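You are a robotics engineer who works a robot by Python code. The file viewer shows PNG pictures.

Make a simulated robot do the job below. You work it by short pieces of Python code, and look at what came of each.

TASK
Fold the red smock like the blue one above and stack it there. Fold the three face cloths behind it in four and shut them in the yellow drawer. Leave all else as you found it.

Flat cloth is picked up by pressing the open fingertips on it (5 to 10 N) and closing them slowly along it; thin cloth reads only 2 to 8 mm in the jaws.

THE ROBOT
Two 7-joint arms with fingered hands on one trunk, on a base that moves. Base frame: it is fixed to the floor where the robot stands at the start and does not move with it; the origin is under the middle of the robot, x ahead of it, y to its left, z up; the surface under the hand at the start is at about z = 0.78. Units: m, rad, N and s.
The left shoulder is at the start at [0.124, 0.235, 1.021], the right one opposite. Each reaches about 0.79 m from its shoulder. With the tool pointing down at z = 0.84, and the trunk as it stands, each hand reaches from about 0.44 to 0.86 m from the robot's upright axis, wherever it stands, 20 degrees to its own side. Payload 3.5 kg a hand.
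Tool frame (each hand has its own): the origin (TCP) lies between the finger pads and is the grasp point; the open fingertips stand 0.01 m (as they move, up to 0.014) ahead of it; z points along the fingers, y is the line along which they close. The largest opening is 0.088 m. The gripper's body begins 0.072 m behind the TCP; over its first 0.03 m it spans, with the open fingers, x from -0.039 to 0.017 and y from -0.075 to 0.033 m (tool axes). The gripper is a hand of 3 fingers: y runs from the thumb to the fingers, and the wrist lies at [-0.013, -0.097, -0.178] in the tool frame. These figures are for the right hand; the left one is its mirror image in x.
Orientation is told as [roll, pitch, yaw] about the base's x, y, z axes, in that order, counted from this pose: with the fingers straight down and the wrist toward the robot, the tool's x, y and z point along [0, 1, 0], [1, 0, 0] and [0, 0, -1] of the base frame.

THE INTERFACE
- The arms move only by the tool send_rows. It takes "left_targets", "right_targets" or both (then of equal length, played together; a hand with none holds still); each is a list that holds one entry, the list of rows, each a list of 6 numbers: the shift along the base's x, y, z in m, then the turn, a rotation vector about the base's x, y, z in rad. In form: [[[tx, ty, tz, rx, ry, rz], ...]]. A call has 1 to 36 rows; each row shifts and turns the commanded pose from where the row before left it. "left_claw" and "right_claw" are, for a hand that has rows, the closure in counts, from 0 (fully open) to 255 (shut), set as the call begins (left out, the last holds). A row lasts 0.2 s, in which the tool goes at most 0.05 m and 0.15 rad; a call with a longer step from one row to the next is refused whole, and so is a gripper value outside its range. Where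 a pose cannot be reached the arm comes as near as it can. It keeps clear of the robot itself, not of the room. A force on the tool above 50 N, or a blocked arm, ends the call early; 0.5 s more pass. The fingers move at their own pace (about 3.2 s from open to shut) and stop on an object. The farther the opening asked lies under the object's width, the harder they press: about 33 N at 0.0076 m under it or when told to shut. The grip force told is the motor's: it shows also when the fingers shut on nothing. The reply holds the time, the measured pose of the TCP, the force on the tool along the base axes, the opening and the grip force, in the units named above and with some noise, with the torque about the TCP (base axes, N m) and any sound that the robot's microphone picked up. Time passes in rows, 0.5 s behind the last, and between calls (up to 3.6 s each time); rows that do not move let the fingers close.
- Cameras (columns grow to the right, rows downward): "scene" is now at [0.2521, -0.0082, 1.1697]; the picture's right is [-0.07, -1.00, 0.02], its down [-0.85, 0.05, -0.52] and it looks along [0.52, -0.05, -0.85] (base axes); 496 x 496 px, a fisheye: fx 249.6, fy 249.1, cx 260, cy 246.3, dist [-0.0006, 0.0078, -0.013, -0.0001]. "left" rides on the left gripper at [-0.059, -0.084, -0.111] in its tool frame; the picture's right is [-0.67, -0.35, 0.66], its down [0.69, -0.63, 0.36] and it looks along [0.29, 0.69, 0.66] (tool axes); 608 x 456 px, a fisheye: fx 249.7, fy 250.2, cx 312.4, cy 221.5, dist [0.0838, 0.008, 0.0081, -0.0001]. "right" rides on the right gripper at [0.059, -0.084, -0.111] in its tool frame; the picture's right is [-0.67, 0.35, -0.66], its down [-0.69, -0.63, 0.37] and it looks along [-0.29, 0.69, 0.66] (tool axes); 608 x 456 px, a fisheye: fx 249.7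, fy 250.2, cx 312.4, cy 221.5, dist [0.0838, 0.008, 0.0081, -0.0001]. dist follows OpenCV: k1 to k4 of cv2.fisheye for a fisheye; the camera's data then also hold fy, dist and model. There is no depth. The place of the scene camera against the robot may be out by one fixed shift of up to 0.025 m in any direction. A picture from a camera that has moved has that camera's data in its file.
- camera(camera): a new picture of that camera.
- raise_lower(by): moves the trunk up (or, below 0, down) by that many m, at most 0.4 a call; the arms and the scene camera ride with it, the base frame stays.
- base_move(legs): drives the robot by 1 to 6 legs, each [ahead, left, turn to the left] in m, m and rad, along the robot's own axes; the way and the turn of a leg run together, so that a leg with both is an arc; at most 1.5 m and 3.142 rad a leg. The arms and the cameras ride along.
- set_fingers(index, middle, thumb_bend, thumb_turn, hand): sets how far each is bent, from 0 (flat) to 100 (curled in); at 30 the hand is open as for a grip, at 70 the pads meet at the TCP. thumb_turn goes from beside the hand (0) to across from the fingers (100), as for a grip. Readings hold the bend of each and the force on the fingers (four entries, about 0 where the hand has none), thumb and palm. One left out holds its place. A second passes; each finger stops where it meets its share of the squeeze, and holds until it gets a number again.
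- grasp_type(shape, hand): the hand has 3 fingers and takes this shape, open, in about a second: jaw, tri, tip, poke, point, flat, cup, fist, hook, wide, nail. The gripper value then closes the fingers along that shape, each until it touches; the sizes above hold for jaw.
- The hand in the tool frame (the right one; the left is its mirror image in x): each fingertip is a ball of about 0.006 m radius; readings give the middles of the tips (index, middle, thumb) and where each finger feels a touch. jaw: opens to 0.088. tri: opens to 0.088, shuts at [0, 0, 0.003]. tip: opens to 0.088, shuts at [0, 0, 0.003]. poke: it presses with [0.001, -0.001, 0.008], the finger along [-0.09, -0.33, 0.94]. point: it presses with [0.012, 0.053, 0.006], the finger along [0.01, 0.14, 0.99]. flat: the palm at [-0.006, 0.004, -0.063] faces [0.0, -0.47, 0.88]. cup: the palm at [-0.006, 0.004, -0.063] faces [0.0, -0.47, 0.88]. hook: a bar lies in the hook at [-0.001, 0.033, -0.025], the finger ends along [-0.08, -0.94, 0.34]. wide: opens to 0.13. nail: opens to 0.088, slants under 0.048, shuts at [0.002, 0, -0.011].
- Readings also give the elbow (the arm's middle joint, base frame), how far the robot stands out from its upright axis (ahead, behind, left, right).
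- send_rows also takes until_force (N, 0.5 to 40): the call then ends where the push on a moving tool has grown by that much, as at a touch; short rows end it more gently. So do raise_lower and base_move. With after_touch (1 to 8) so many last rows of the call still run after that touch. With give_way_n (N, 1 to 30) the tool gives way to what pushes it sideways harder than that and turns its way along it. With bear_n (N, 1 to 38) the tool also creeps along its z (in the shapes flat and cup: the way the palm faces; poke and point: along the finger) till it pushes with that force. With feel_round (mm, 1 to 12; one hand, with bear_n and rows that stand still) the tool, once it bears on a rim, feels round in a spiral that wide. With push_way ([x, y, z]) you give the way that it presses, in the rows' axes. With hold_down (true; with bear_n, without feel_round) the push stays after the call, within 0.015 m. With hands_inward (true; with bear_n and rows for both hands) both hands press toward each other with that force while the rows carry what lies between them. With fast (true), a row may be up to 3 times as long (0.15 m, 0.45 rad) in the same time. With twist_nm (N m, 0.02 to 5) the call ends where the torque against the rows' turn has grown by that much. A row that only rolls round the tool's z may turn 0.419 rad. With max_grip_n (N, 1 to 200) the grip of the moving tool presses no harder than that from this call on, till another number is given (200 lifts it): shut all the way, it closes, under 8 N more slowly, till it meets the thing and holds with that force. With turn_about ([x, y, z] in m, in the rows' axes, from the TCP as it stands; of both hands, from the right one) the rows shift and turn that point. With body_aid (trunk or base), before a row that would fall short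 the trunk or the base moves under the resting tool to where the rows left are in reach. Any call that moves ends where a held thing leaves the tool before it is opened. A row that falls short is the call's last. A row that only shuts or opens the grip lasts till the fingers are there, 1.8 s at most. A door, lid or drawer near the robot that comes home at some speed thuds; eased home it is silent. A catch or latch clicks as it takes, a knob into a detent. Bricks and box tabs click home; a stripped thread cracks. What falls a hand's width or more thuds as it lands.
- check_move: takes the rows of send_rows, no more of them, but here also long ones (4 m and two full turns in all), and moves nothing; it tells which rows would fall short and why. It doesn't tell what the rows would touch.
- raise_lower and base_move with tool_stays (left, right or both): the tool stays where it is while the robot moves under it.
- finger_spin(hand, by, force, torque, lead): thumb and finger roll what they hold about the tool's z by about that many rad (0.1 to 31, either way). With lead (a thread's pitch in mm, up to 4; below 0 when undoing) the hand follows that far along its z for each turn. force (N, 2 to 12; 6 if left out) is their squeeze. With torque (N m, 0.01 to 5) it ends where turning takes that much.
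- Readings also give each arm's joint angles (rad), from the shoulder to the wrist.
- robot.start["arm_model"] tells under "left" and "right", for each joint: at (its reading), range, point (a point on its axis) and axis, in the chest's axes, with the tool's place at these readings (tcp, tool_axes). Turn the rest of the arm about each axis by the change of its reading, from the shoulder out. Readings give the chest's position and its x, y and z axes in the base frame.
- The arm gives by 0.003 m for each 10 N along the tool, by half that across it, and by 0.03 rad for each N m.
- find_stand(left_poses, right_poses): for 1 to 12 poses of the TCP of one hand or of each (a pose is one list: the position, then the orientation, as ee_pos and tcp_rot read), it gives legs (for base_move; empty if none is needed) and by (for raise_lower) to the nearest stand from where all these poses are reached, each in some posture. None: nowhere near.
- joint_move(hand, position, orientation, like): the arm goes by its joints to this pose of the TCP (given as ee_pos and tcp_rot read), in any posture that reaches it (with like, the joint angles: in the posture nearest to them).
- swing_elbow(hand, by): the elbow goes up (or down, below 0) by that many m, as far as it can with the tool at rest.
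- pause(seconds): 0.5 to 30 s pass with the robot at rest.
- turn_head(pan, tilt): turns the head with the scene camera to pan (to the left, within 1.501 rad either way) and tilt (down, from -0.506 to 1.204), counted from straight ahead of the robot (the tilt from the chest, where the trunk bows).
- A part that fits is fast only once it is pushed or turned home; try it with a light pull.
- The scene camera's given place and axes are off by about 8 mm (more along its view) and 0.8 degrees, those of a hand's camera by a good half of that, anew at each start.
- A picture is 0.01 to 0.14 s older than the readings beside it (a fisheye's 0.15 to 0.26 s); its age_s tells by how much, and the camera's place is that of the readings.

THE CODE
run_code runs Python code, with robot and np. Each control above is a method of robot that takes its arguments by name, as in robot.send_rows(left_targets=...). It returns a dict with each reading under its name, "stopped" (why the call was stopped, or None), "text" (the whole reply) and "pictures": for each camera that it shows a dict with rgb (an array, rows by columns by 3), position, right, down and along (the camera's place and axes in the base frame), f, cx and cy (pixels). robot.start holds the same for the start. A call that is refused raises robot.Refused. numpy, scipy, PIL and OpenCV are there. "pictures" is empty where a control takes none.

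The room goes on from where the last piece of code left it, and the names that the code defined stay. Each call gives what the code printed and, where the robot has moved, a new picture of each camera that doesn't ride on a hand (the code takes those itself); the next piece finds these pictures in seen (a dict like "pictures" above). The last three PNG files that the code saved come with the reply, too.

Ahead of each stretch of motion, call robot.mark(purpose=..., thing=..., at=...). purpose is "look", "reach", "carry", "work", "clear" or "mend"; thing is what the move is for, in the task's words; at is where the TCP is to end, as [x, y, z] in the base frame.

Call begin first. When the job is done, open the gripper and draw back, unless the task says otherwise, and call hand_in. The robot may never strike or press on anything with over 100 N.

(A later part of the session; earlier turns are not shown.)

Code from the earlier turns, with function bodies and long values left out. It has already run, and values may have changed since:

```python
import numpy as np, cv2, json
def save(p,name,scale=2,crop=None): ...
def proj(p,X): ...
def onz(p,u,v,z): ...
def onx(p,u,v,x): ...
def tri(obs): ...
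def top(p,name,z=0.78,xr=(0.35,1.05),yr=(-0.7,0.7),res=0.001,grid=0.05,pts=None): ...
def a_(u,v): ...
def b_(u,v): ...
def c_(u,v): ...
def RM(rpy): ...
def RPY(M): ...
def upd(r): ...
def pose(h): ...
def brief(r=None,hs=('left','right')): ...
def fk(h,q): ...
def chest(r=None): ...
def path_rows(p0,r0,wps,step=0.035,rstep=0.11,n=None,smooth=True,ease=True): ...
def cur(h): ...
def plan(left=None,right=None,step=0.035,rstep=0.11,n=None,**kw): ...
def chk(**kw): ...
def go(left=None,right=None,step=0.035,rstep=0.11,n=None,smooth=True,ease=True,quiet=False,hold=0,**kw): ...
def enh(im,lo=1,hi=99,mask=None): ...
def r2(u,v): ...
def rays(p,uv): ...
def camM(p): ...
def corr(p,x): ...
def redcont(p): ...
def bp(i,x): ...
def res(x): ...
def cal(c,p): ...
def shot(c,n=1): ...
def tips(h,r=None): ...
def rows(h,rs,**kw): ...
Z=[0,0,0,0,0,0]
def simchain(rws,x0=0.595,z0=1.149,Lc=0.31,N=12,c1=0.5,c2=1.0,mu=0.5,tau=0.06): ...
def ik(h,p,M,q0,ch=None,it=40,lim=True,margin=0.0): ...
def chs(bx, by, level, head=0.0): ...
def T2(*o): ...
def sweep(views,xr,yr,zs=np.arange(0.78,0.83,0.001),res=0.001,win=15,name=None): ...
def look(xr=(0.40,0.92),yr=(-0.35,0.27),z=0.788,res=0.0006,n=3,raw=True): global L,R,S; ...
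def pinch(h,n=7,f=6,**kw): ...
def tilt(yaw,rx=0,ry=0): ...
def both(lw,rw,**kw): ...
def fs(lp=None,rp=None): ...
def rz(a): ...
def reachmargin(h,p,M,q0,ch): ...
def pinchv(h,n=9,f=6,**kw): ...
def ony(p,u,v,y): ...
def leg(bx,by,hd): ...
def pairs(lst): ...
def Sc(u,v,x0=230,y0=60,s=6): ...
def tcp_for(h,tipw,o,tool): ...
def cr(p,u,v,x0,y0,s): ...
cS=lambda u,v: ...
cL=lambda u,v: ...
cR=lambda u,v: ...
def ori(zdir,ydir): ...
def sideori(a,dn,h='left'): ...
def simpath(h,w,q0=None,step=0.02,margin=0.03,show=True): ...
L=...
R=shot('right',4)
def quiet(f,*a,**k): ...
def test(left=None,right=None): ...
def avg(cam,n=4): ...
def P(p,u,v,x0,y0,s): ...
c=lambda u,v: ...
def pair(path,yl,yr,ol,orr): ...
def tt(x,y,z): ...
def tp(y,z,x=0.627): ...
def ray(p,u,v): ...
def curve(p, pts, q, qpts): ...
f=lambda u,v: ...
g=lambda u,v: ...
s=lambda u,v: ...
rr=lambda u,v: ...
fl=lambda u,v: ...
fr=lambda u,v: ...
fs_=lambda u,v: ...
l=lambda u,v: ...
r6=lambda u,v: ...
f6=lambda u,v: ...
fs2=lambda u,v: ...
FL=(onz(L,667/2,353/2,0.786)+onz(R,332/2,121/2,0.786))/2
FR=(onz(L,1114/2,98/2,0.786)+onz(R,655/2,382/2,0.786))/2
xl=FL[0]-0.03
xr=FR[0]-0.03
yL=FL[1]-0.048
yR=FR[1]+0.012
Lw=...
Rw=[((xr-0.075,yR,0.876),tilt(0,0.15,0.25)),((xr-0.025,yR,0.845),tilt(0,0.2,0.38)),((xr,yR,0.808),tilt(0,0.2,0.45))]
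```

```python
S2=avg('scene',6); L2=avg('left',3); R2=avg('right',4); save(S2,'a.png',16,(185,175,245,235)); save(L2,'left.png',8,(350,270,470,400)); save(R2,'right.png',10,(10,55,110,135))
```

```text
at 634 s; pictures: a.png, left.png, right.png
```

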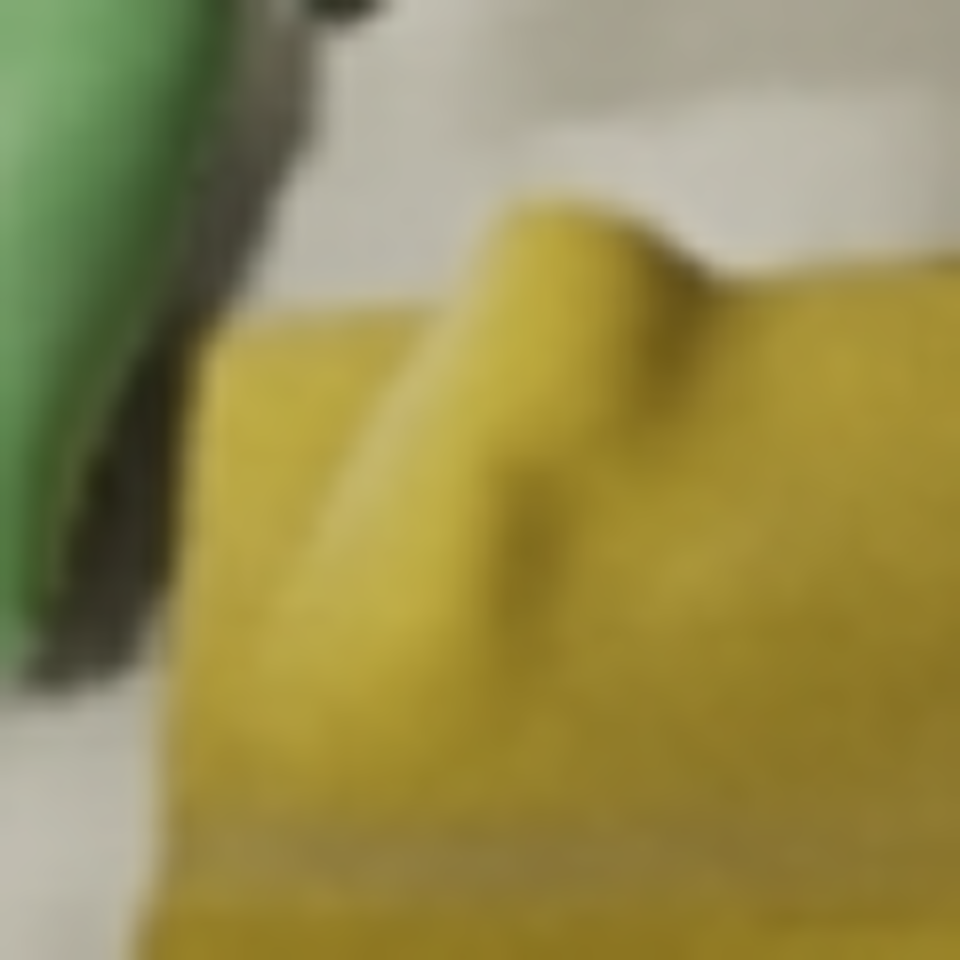

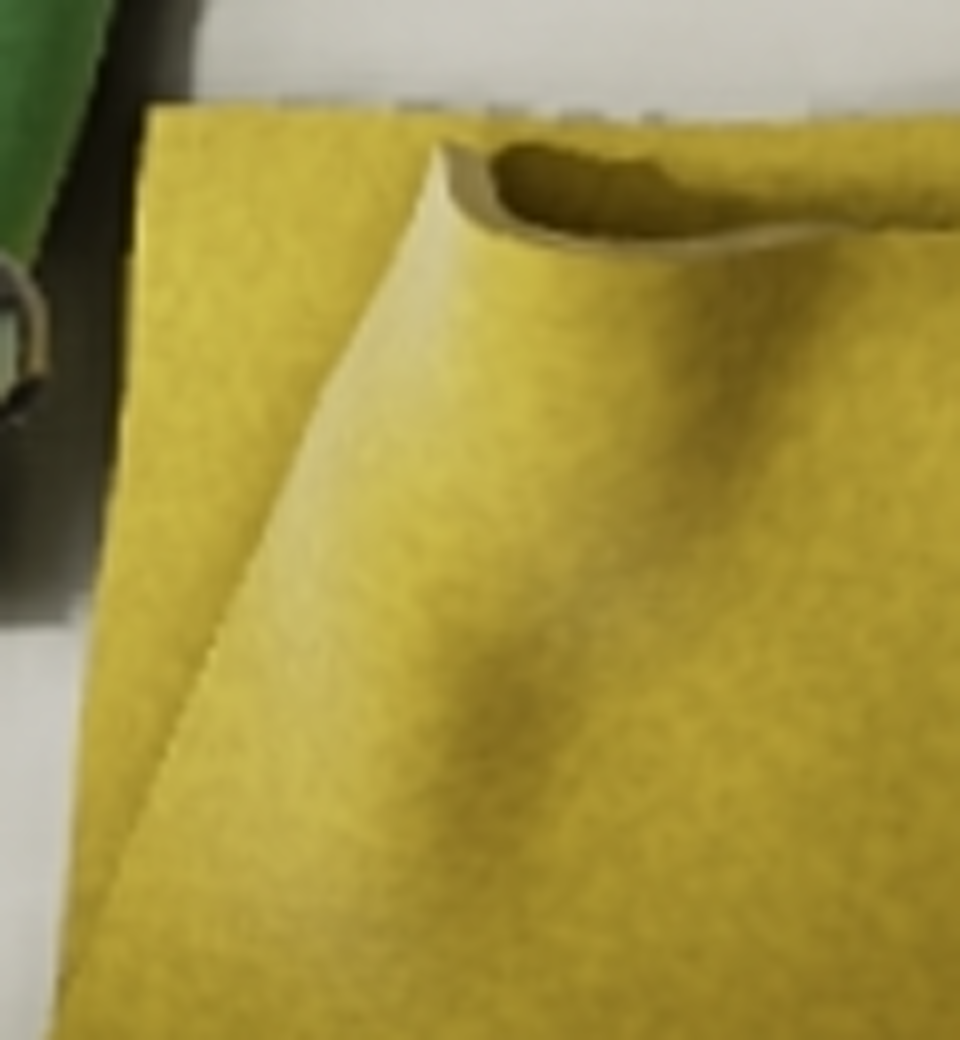

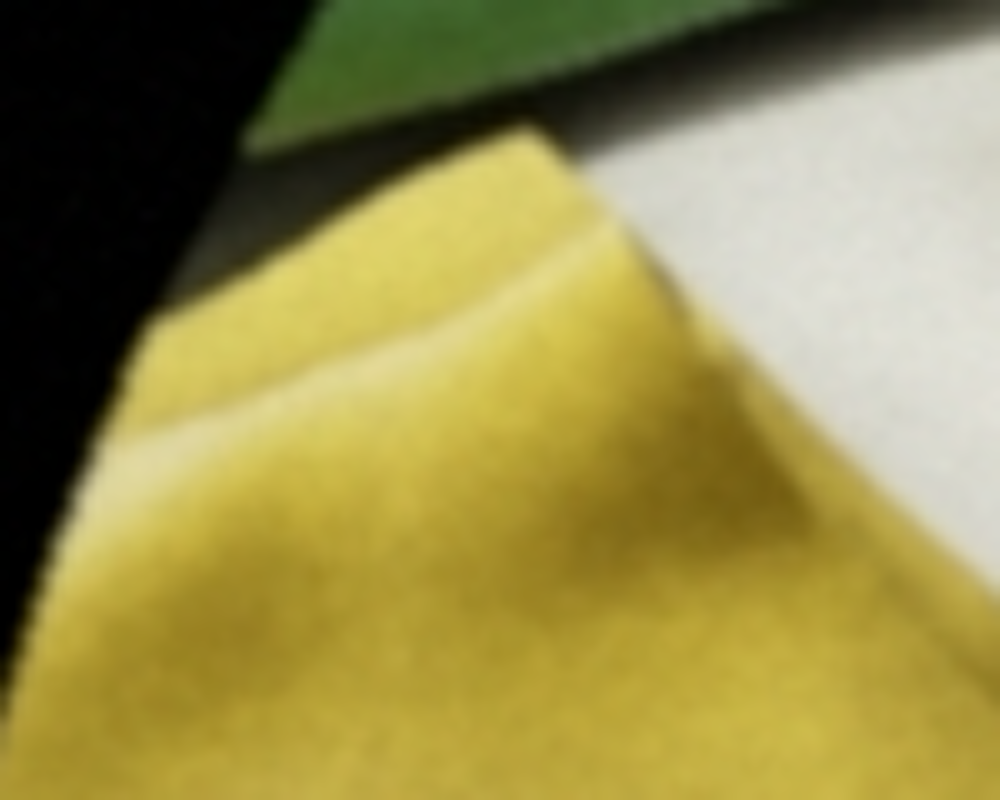

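```python
print('tip',onz(L2,350+460/8,270+148/8,0.788),'low corner',onz(L2,350+148/8,270+106/8,0.787))
fl=lambda u,v:(350+u/8,270+v/8); fs3=lambda u,v:(185+u/16,175+v/16)
curve(L2,[fl(480,222),fl(560,245),fl(660,255),fl(760,240),fl(850,228)],S2,[fs3(470,260),fs3(505,205),fs3(560,198),fs3(640,218),fs3(720,280),fs3(900,262)])
print(T2(P(S2,540,200,185,175,16),P(R2,615,215,10,55,10)))
print('FR top',onz(R2,509/2,527/2,0.792),'FR low',onz(R2,511/2,497/2,0.787),'NR',onz(R2,305/2,775/2,0.795),'NL',onz(L2,688/2,862/2,0.795))
```

```text
tip [0.69457033 0.03346804 0.788     ] low corner [0.69434872 0.07041917 0.787     ]
(410.0, 297.75) (array([0.6882, 0.0237, 0.806 ]), array([0., 0.]))
(420.0, 300.625) (array([0.6876, 0.0134, 0.814 ]), array([0., 0.]))
(432.5, 301.875) (array([0.6878, 0.0056, 0.8112]), array([0.0001, 0.0001]))
(445.0, 300.0) (array([ 0.69  , -0.0008,  0.8038]), array([0.0001, 0.0001]))
(456.25, 298.5) (array([ 0.6918, -0.0066,  0.7942]), array([0., 0.]))
(array([0.6838, 0.0145, 0.8189]), array([0.0011, 0.0011]))
FR top [ 0.70238126 -0.21191366  0.792     ] FR low [ 0.71495501 -0.20407314  0.787     ] NR [ 0.57804518 -0.21509863  0.795     ] NL [0.5627875  0.06259253 0.795     ]
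at 634 s; pictures: none, as the robot has not moved
```

```python
yr=1.628
Rw=[((0.66,-0.09,0.865),tilt(0.95,0.05,0.05)),((0.623,0.017,0.825),tilt(yr,0,0))]
Lw=[((0.67,0.15,0.885),tilt(0.45,0,0.05)),((0.64,0.22,0.89),tilt(0.1,0,0))]
R2w=[((0.623,0.017,0.7935),tilt(yr,0,0)),((0.624,0.008,0.83),tilt(yr,0,0)),((0.626,-0.02,0.855),tilt(yr,0.08,0)),((0.631,-0.116,0.82),tilt(yr,0.1,0))]
test(left=Lw,right=Rw); test(right=Rw+R2w,left=Lw+[Lw[-1]]*4)
```

```text
every row is in reach
left fingertips at the last pose, as now bent (base frame): [[0.67, 0.218, 0.887], [0.668, 0.233, 0.886], [0.61, 0.217, 0.887]]
right fingertips at the last pose, as now bent (base frame): [[0.617, 0.041, 0.822], [0.631, 0.042, 0.821], [0.625, -0.007, 0.822]]
left elbow zmin 1.086 ymin 0.247 ymax 0.426 end [0.34  0.426 1.089] err 0.0000 q [ 1.55  1.46 -1.21  1.98  1.5  -1.37  1.52]
right elbow zmin 0.961 ymin -0.454 ymax -0.302 end [ 0.465 -0.302  0.961] err 0.0002 q [ 1.5   0.4  -0.89  1.21  1.96 -1.47 -0.24]
every row is in reach
left fingertips at the last pose, as now bent (base frame): [[0.669, 0.218, 0.887], [0.667, 0.233, 0.887], [0.61, 0.217, 0.887]]
right fingertips at the last pose, as now bent (base frame): [[0.625, -0.092, 0.82], [0.639, -0.091, 0.819], [0.633, -0.14, 0.815]]
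left elbow zmin 1.085 ymin 0.247 ymax 0.426 end [0.34  0.426 1.089] err 0.0000 q [ 1.55  1.46 -1.21  1.98  1.5  -1.37  1.52]
right elbow zmin 0.938 ymin -0.454 ymax -0.302 end [ 0.432 -0.411  0.938] err 0.0003 q [ 1.28  0.71 -0.74  1.41  2.13 -1.52 -0.42]
at 634 s; pictures: scene
```

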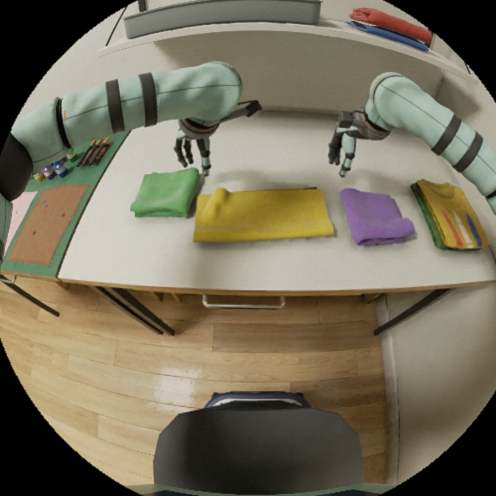

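```python
robot.mark(purpose='reach',thing='yellow face cloth',at=[0.623,0.017,0.7935])
r=go(left=Lw,right=Rw,right_claw=125,rstep=0.13,quiet=True)
R5=avg('right',2); L5=avg('left',2)
top(R5,'a.png',0.793,(0.54,0.74),(-0.06,0.12),0.0003,0.02); save(L5,'left.png',2)
print(tips('right'))
```

```text
[[ 0.61697735  0.04495605  0.82247542]
 [ 0.63102166  0.04471996  0.82070013]
 [ 0.62559054 -0.01222455  0.82251282]]
at 638 s; pictures: scene, a.png, left.png
```

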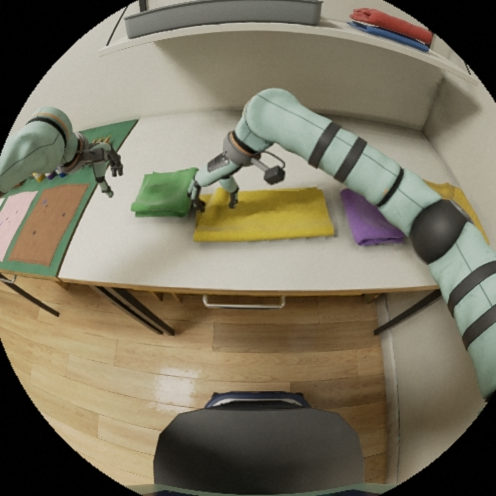

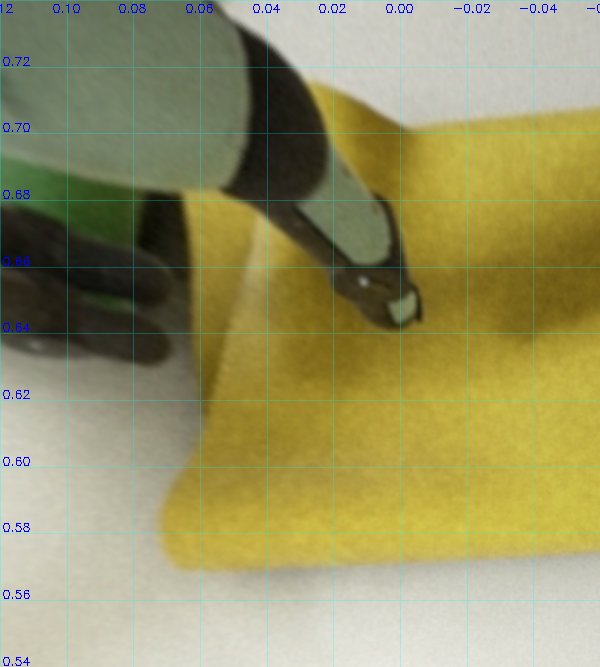

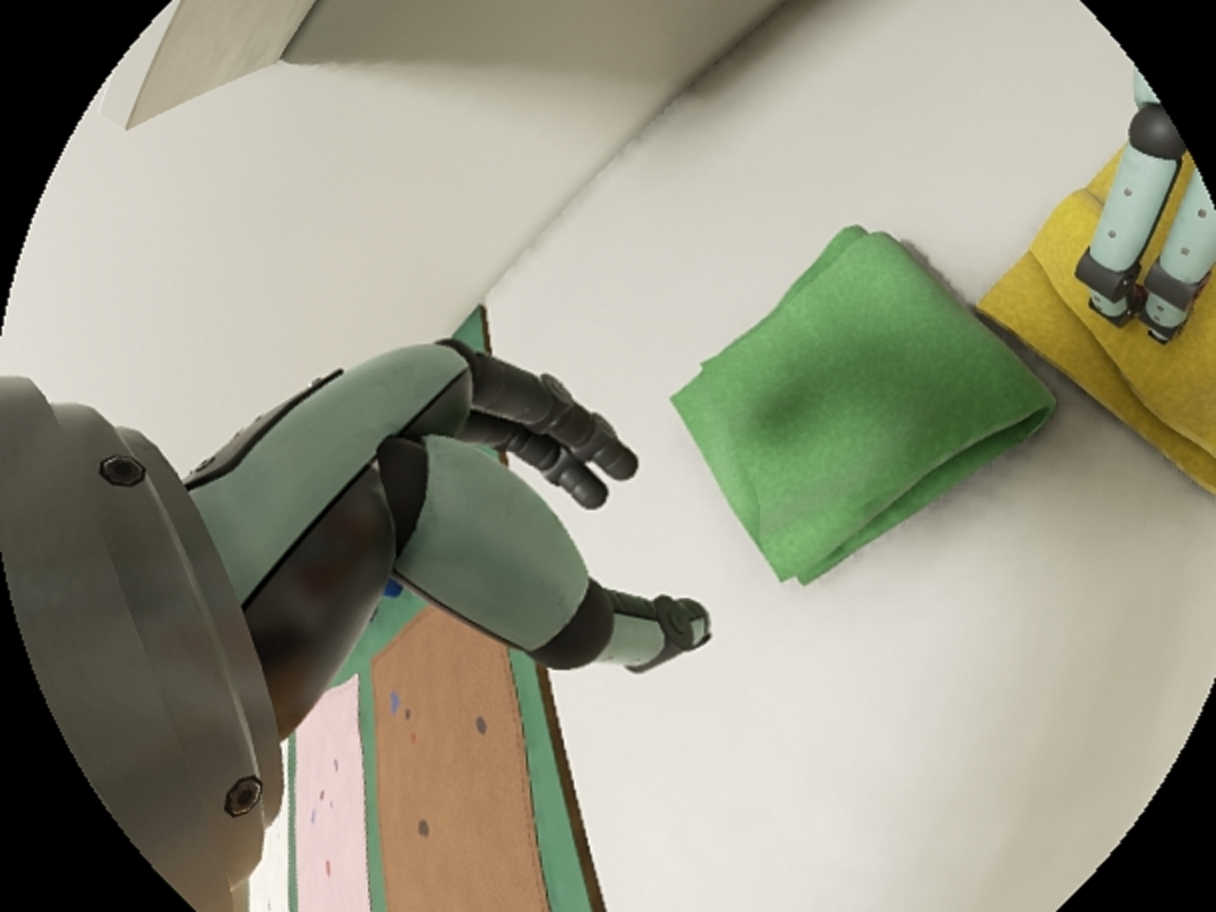

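```python
robot.mark(purpose='work',thing='yellow face cloth',at=[0.626,-0.02,0.855])
r=go(right=[((0.623,0.014,0.7945),None)],step=0.012,quiet=True)
r=rows('right',[Z]*3,bear_n=9)
r=rows('right',[Z]*7,bear_n=9,right_claw=255)
r=go(right=[((0.624,0.006,0.83),tilt(yr,0,0)),((0.626,-0.022,0.855),tilt(yr,0.08,0))],step=0.013)
look((0.5,0.8),(-0.25,0.12),0.785,res=0.0004)
```

```text
t 640.1 stopped None base [0.0582, -0.0575, -0.003] trunk [-0.129, 0.325]
  right [0.6228, 0.015, 0.7943] [-0.003, -0.005, 1.632] F [1.1, 1.1, 8.9] w 0.0452 g 0.0 ff [0.0, 0.1, 0.0, 0.0, 0.1, 0.0] elb [0.458, -0.305, 0.943] q [1.442, 0.387, -0.895, 1.216, 1.911, -1.428, -0.286]
  > left_mean force: [0.37, 1.18, -2.07]
  > right_mean force: [1.18, 1.28, 6.37]
  > right joints allow a turn about the tool's z of: [2.443, -0.698]
  > stops so far: 1
t 643.9 stopped None base [0.0582, -0.0575, -0.003] trunk [-0.129, 0.325]
  right [0.6224, 0.0148, 0.795] [-0.002, -0.003, 1.632] F [0.5, 0.3, 8.6] w 0.0 g 32.4 ff [0.1, 0.0, 0.1, 0.0, 0.0, 0.1] elb [0.459, -0.306, 0.944] q [1.443, 0.389, -0.897, 1.218, 1.911, -1.429, -0.281]
  > left_mean force: [0.45, 1.3, -1.92]
  > right_mean force: [0.54, 0.71, 8.99]
  > right joints allow a turn about the tool's z of: [2.443, -0.698]
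  > stops so far: 1
t 645.9 stopped None base [0.0582, -0.0575, -0.003] trunk [-0.129, 0.325]
  right [0.6266, -0.0231, 0.8521] [-0.002, -0.075, 1.63] F [1.1, -1.1, -1.7] w 0.0 g 33.5 ff [0.0, 0.1, 0.1, 0.1, 0.1, 0.0] elb [0.46, -0.347, 0.962] q [1.45, 0.532, -0.813, 1.349, 2.046, -1.494, -0.244]
  > right joints allow a turn about the tool's z of: [2.793, -1.047]
  > stops so far: 1
at 646 s; pictures: scene, a.png, left.png, right.png
```

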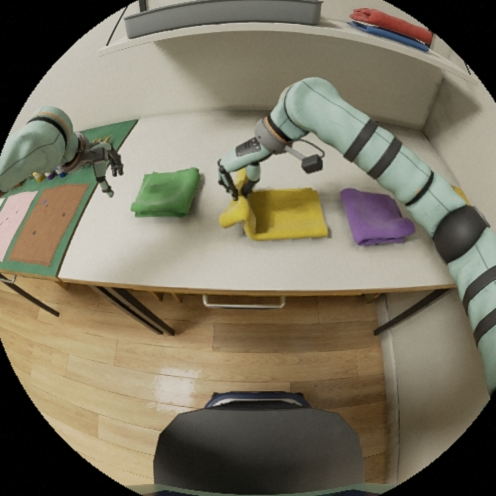

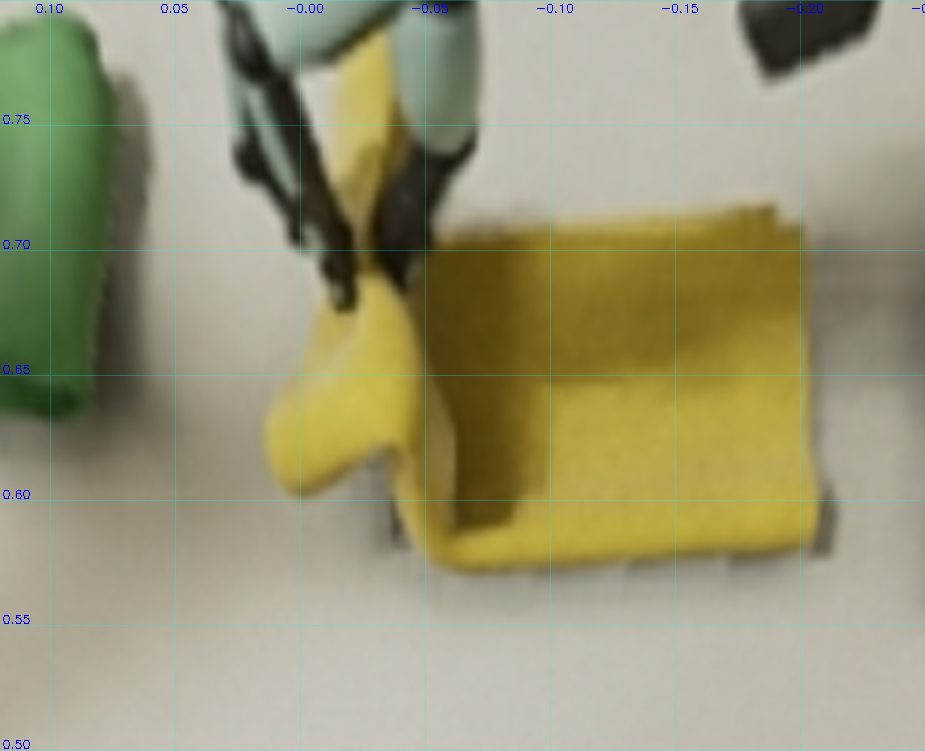

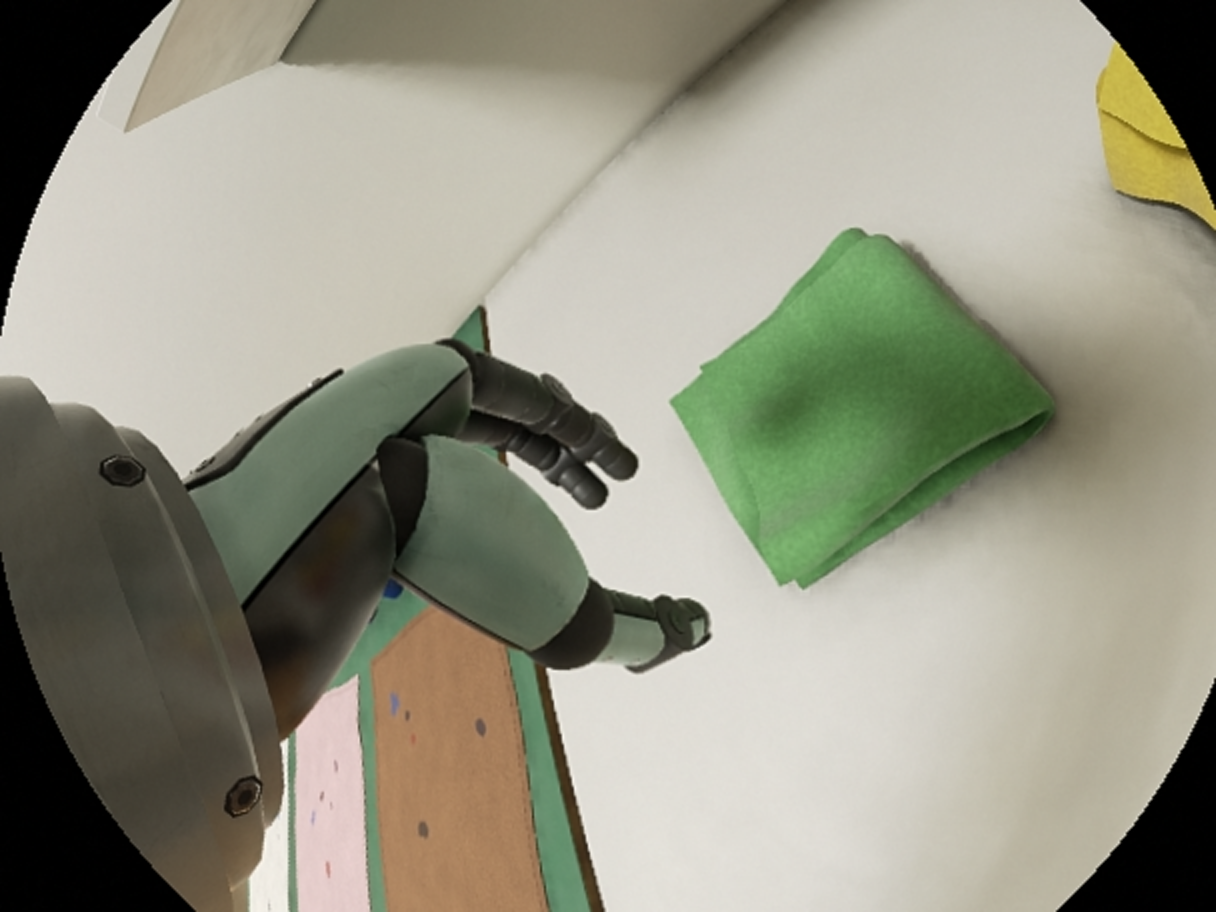

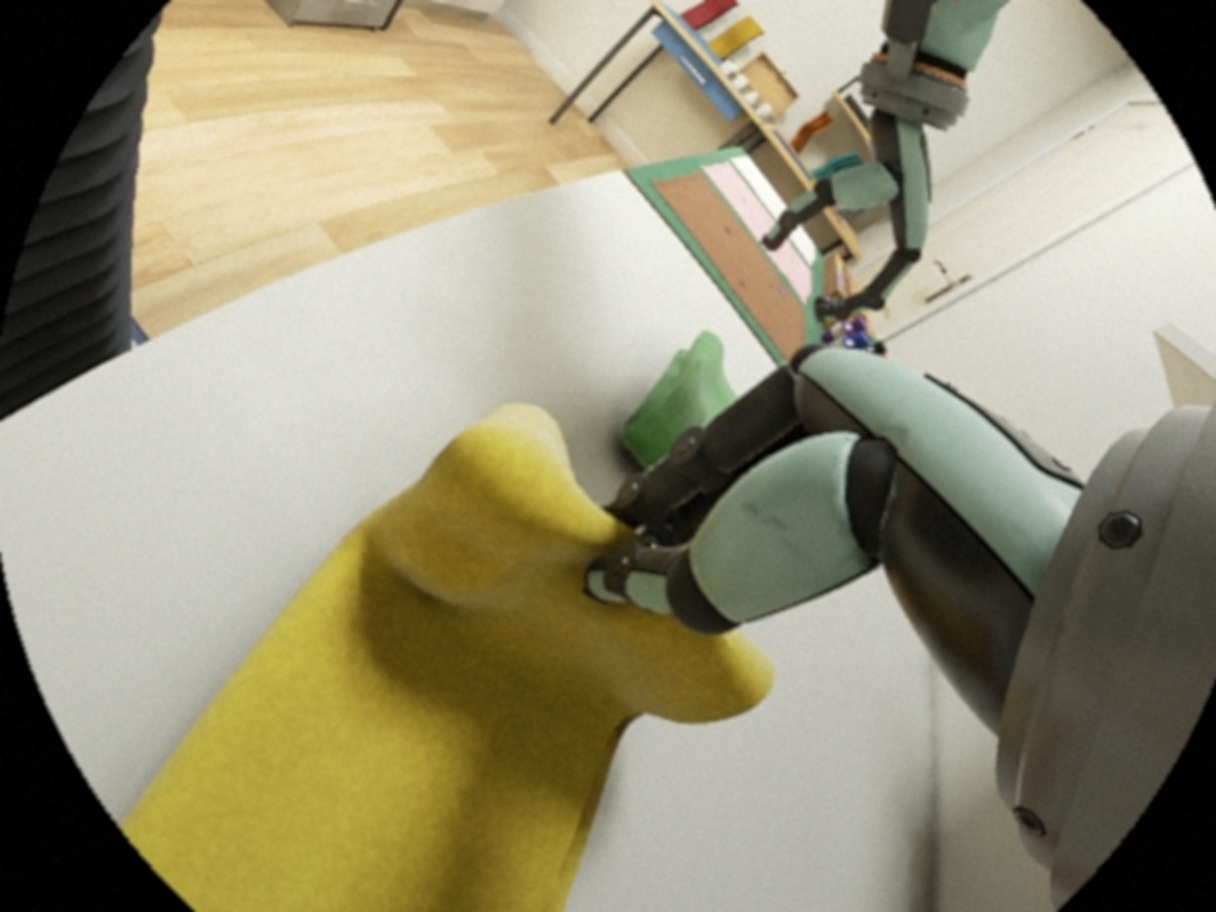

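```python
robot.mark(purpose='work',thing='yellow face cloth',at=[0.632,-0.112,0.82])
r=go(right=[((0.629,-0.063,0.853),tilt(yr,0.15,0)),((0.631,-0.096,0.838),tilt(yr,0.15,0)),((0.632,-0.112,0.82),tilt(yr,0.1,0))],step=0.013,quiet=True)
S2=shot('scene'); top(S2,'left.png',0.785,(0.5,0.8),(-0.25,0.05),0.0005,0.05)
r=go(right=[((0.632,-0.11,0.828),tilt(yr,0.05,0)),((0.632,-0.104,0.844),tilt(yr,-0.2,0))],right_claw=60,step=0.005,rstep=0.05)
S2=avg('scene',4); R2=avg('right',3); save(S2,'a.png',9,(230,150,340,260)); save(R2,'right.png',5,(130,160,390,400)); print(tips('right'))
```

```text
t 650.5 stopped None base [0.0582, -0.0575, -0.003] trunk [-0.129, 0.325]
  right [0.6323, -0.1033, 0.844] [0.007, 0.202, 1.627] F [1.9, 1.4, -1.2] w 0.067 g 0.1 ff [0.0, 0.1, 0.0, 0.1, 0.1, 0.0] elb [0.46, -0.377, 0.991] q [1.511, 0.663, -0.916, 1.386, 2.11, -1.71, -0.138]
  > right joints allow a turn about the tool's z of: [2.793, -1.047]
  > stops so far: 1
[[ 0.62452053 -0.06510407  0.83297635]
 [ 0.6391736  -0.06395038  0.83208947]
 [ 0.6341985  -0.14276998  0.84893014]]
at 651 s; pictures: scene, left.png, a.png, right.png
```

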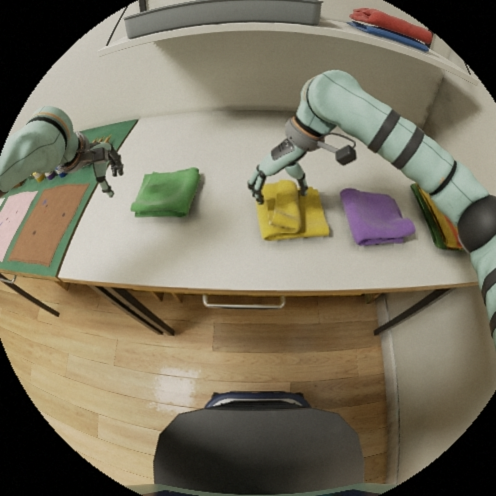

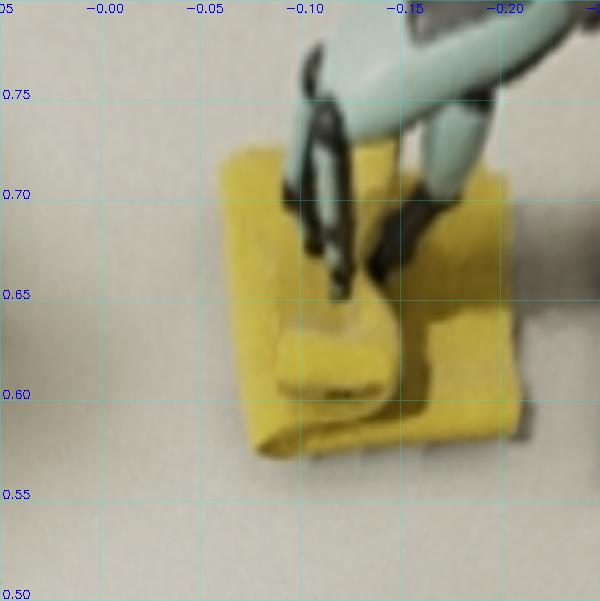

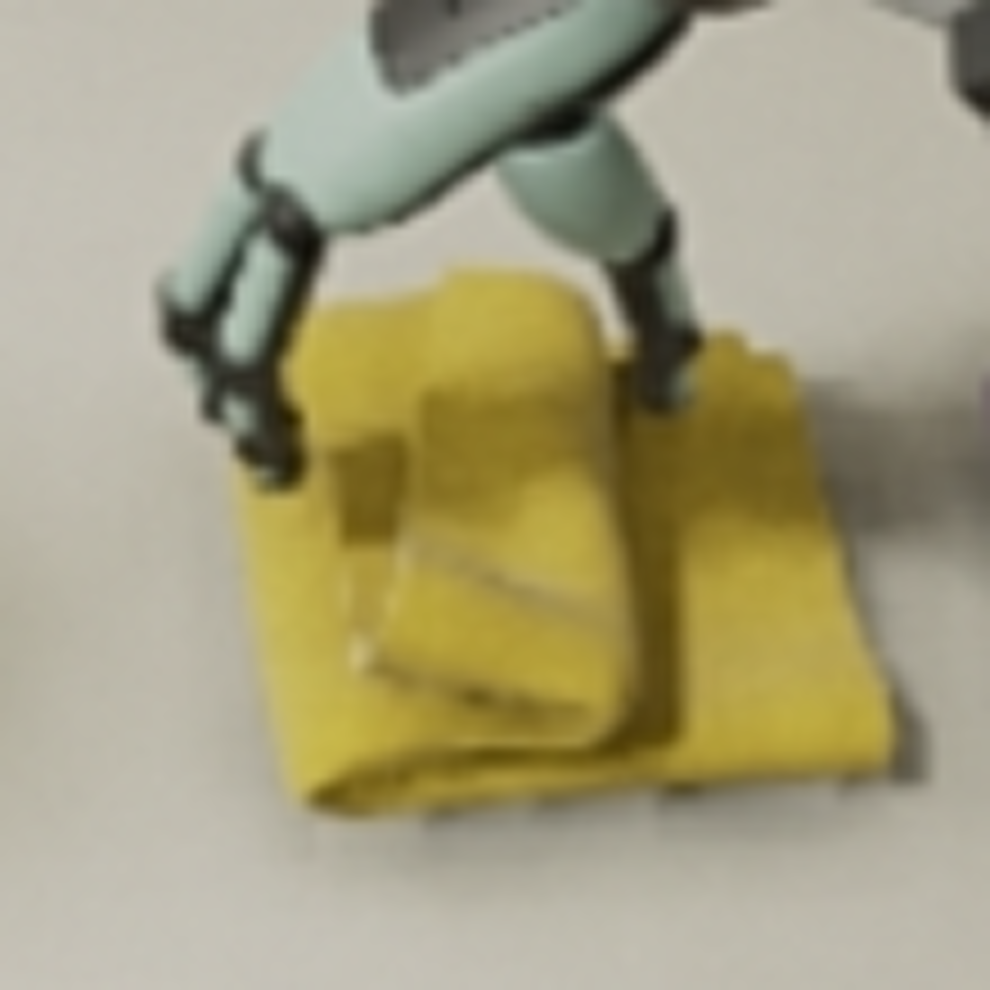

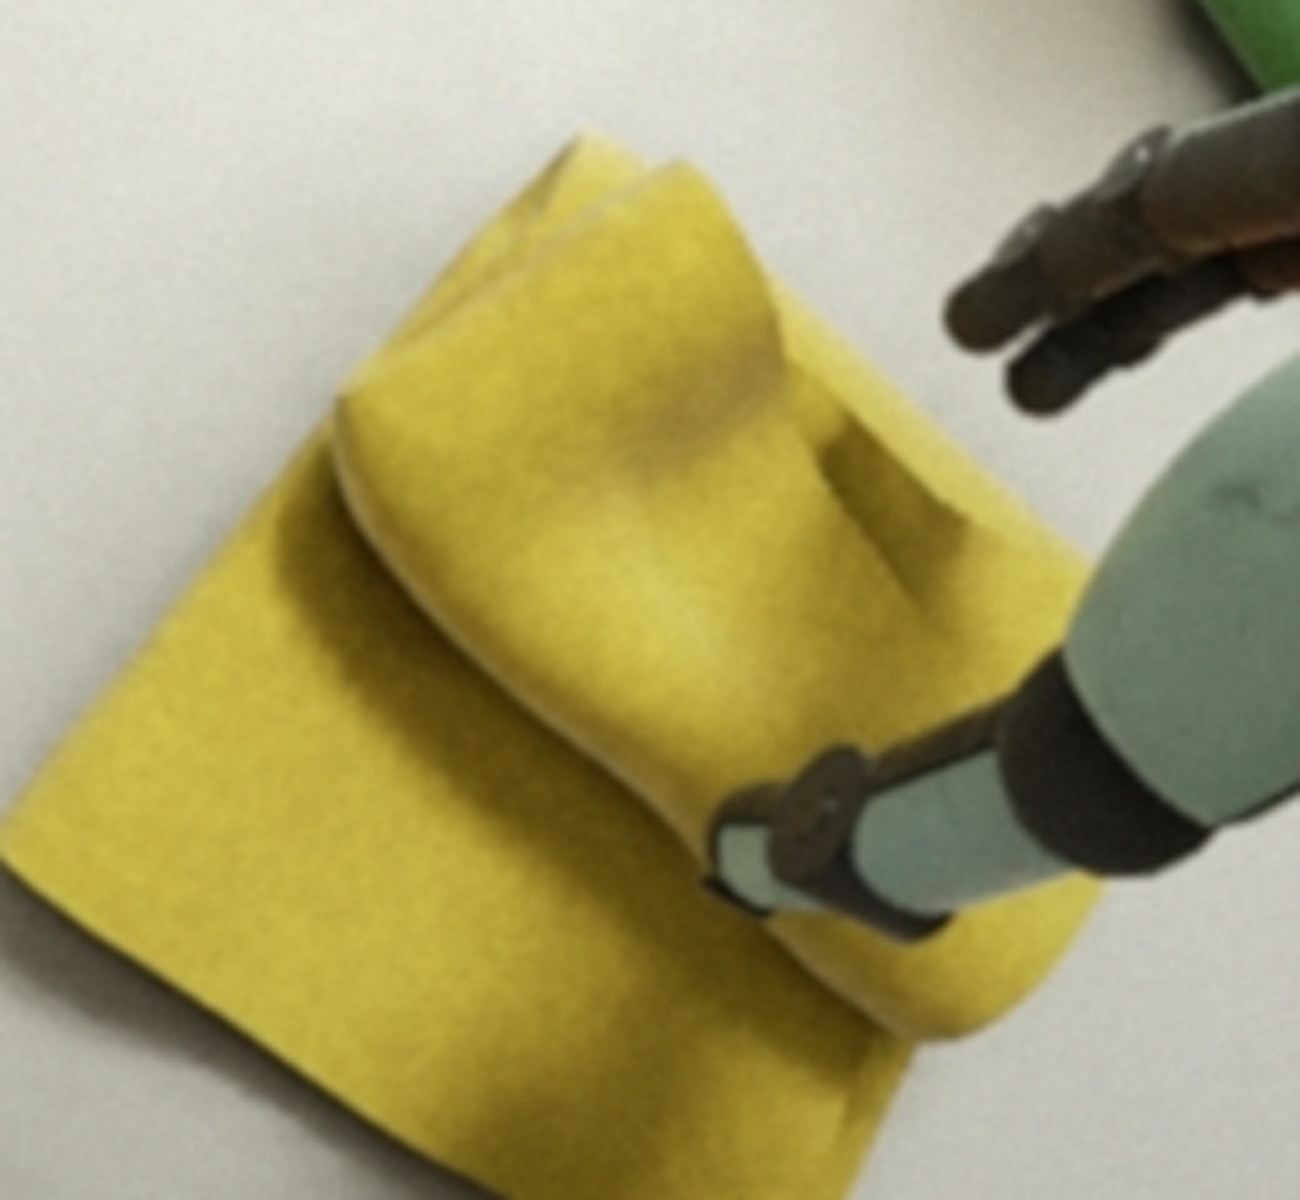

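```python
for z in (0.81,0.82,0.83):
    print(z,'outer',onz(R2,130+900/5,160+465/5,z),'inner',onz(R2,130+870/5,160+540/5,z),'| scene outer',onz(S2,230+335/9,150+500/9,z),'inner',onz(S2,230+415/9,150+490/9,z),'loop',onz(S2,230+250/9,150+570/9,z))
```

```text
0.81 outer [ 0.6464722 -0.0771288  0.81     ] inner [ 0.64969682 -0.09017214  0.81      ] | scene outer [ 0.63796629 -0.08541913  0.81      ] inner [ 0.64107138 -0.1033578   0.81      ] loop [ 0.61765074 -0.06651545  0.81      ]
0.82 outer [ 0.64248136 -0.0828563   0.82      ] inner [ 0.64550803 -0.09509894  0.82      ] | scene outer [ 0.6291022  -0.08487512  0.82      ] inner [ 0.63212429 -0.10233431  0.82      ] loop [ 0.60932966 -0.06647671  0.82      ]
0.83 outer [ 0.63849052 -0.08858381  0.83      ] inner [ 0.64131924 -0.10002575  0.83      ] | scene outer [ 0.62023811 -0.08433111  0.83      ] inner [ 0.62317721 -0.10131082  0.83      ] loop [ 0.60100858 -0.06643797  0.83      ]
at 651 s; pictures: none, as the robot has not moved
```

```python
o=tilt(yr,-0.22,0)
def tp(y,z,x=0.632): return ((x,y-0.0385,z+0.0115),o)
robot.mark(purpose='work',thing='yellow face cloth',at=[0.636,-0.22,0.868])
r=go(right=[tp(-0.067,0.812),tp(-0.073,0.805),tp(-0.094,0.806,0.633),tp(-0.112,0.82,0.634),tp(-0.135,0.836,0.635),tp(-0.163,0.836,0.636),tp(-0.182,0.858,0.636)],step=0.012)
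look((0.5,0.8),(-0.3,0.1),0.785,res=0.0004)
```

```text
t 654.0 stopped None base [0.0582, -0.0575, -0.003] trunk [-0.129, 0.325]
  right [0.6364, -0.2211, 0.8699] [0.01, 0.225, 1.628] F [1.1, 0.9, -1.3] w 0.0672 g 0.1 ff [0.0, 0.0, 0.0, 0.0, 0.1, 0.1] elb [0.43, -0.452, 1.0099] q [1.456, 0.932, -0.852, 1.457, 2.293, -1.831, -0.243]
  > right joints allow a turn about the tool's z of: [3.142, -0.698]
  > stops so far: 1
at 654 s; pictures: scene, a.png, left.png, right.png
```

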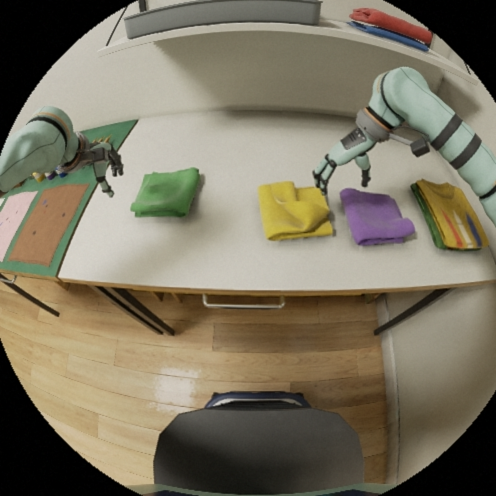

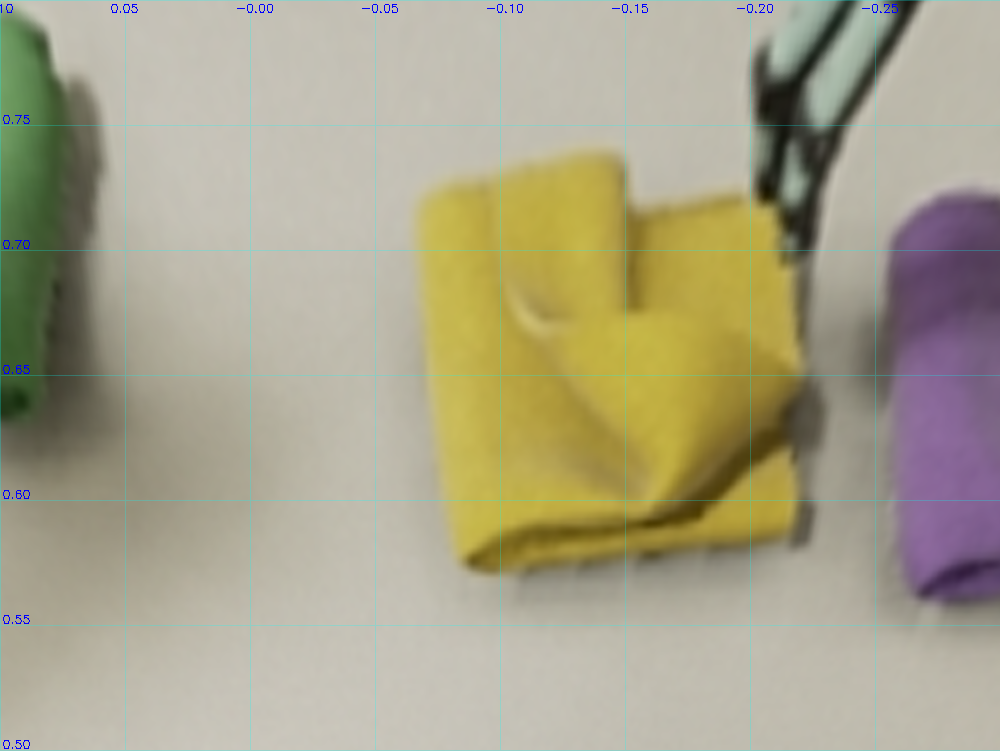

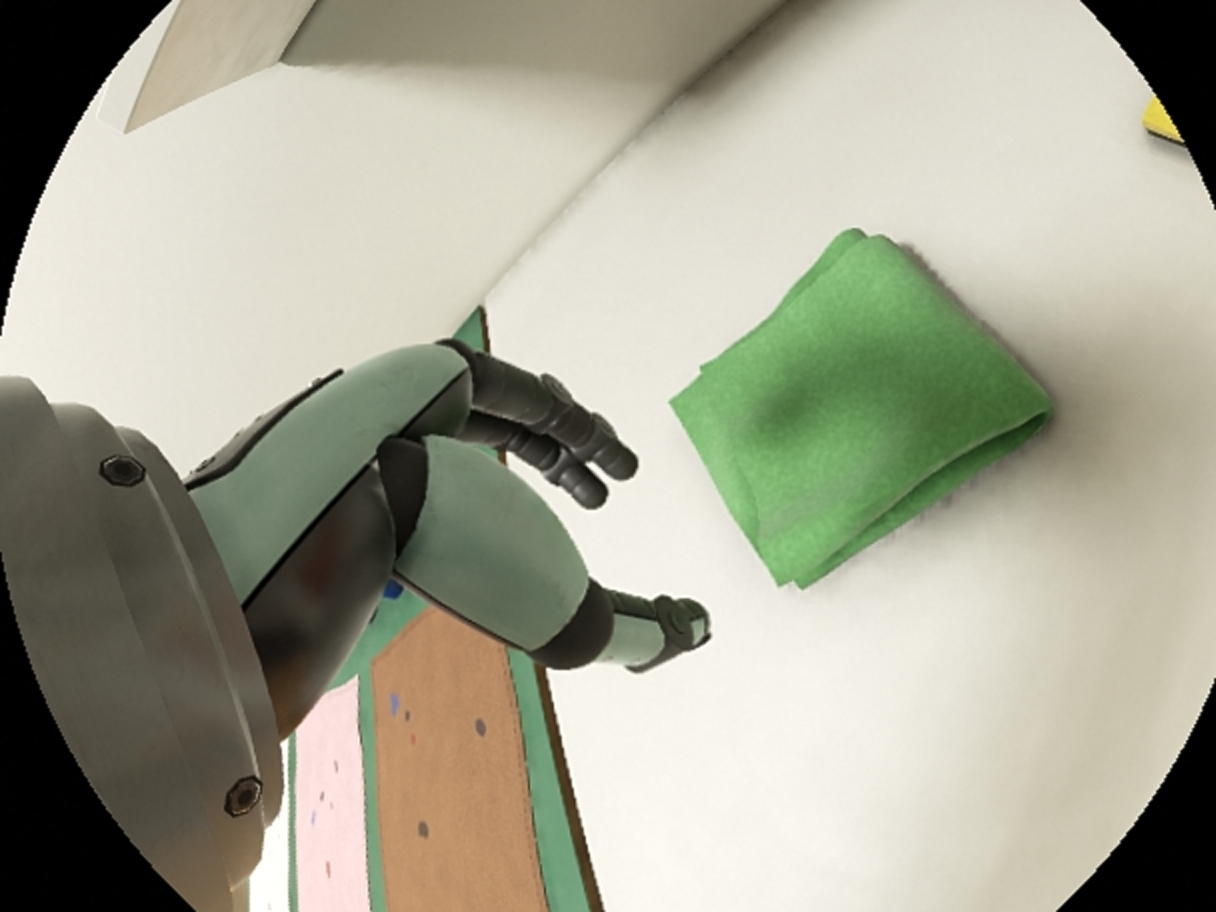

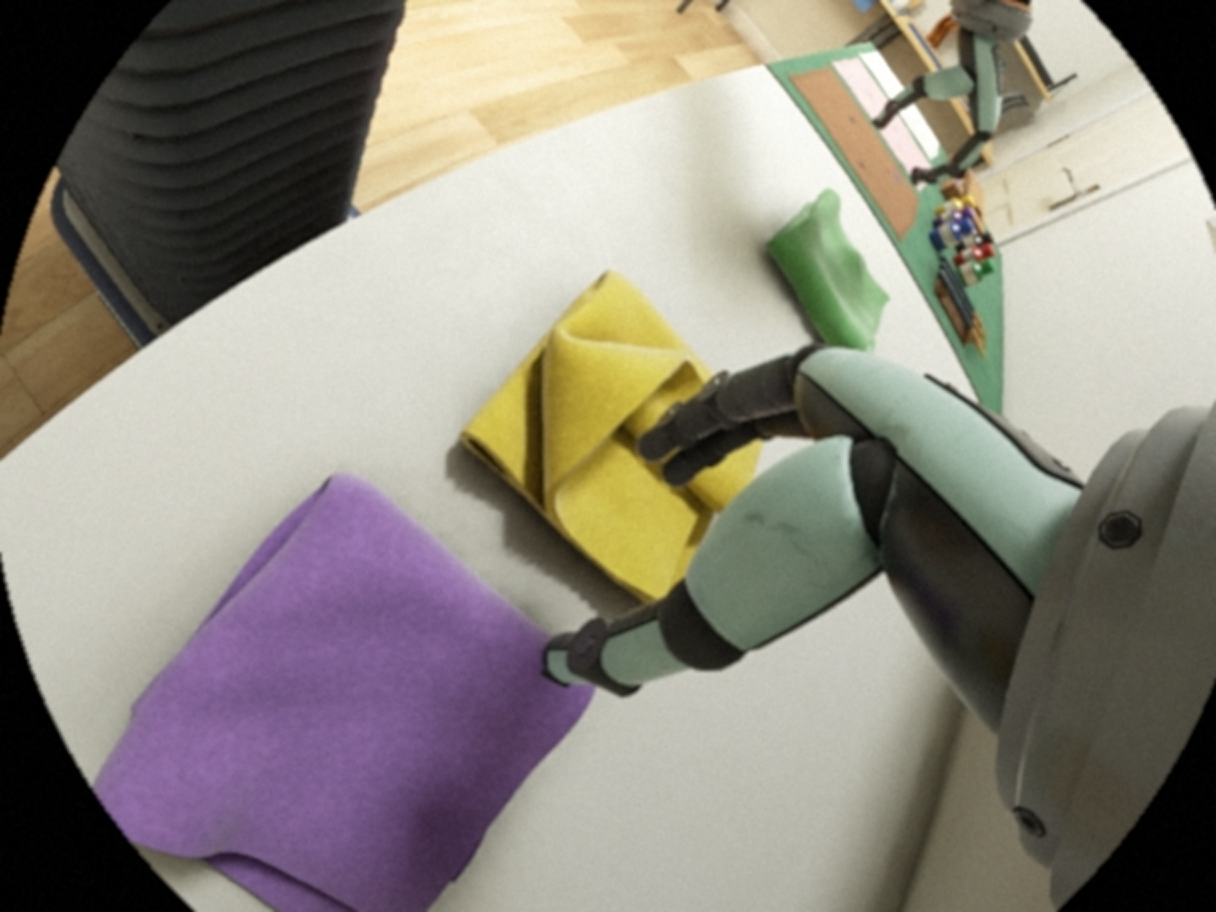

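```python
S2=avg('scene',8); R2=avg('right',4); save(S2,'a.png',12,(250,170,340,250)); save(R2,'right.png',6,(220,125,400,310))
top(S2,'b.png',0.818,(0.54,0.76),(-0.24,-0.04),0.00025,0.02)
```

```text
at 654 s; pictures: a.png, right.png, b.png
```

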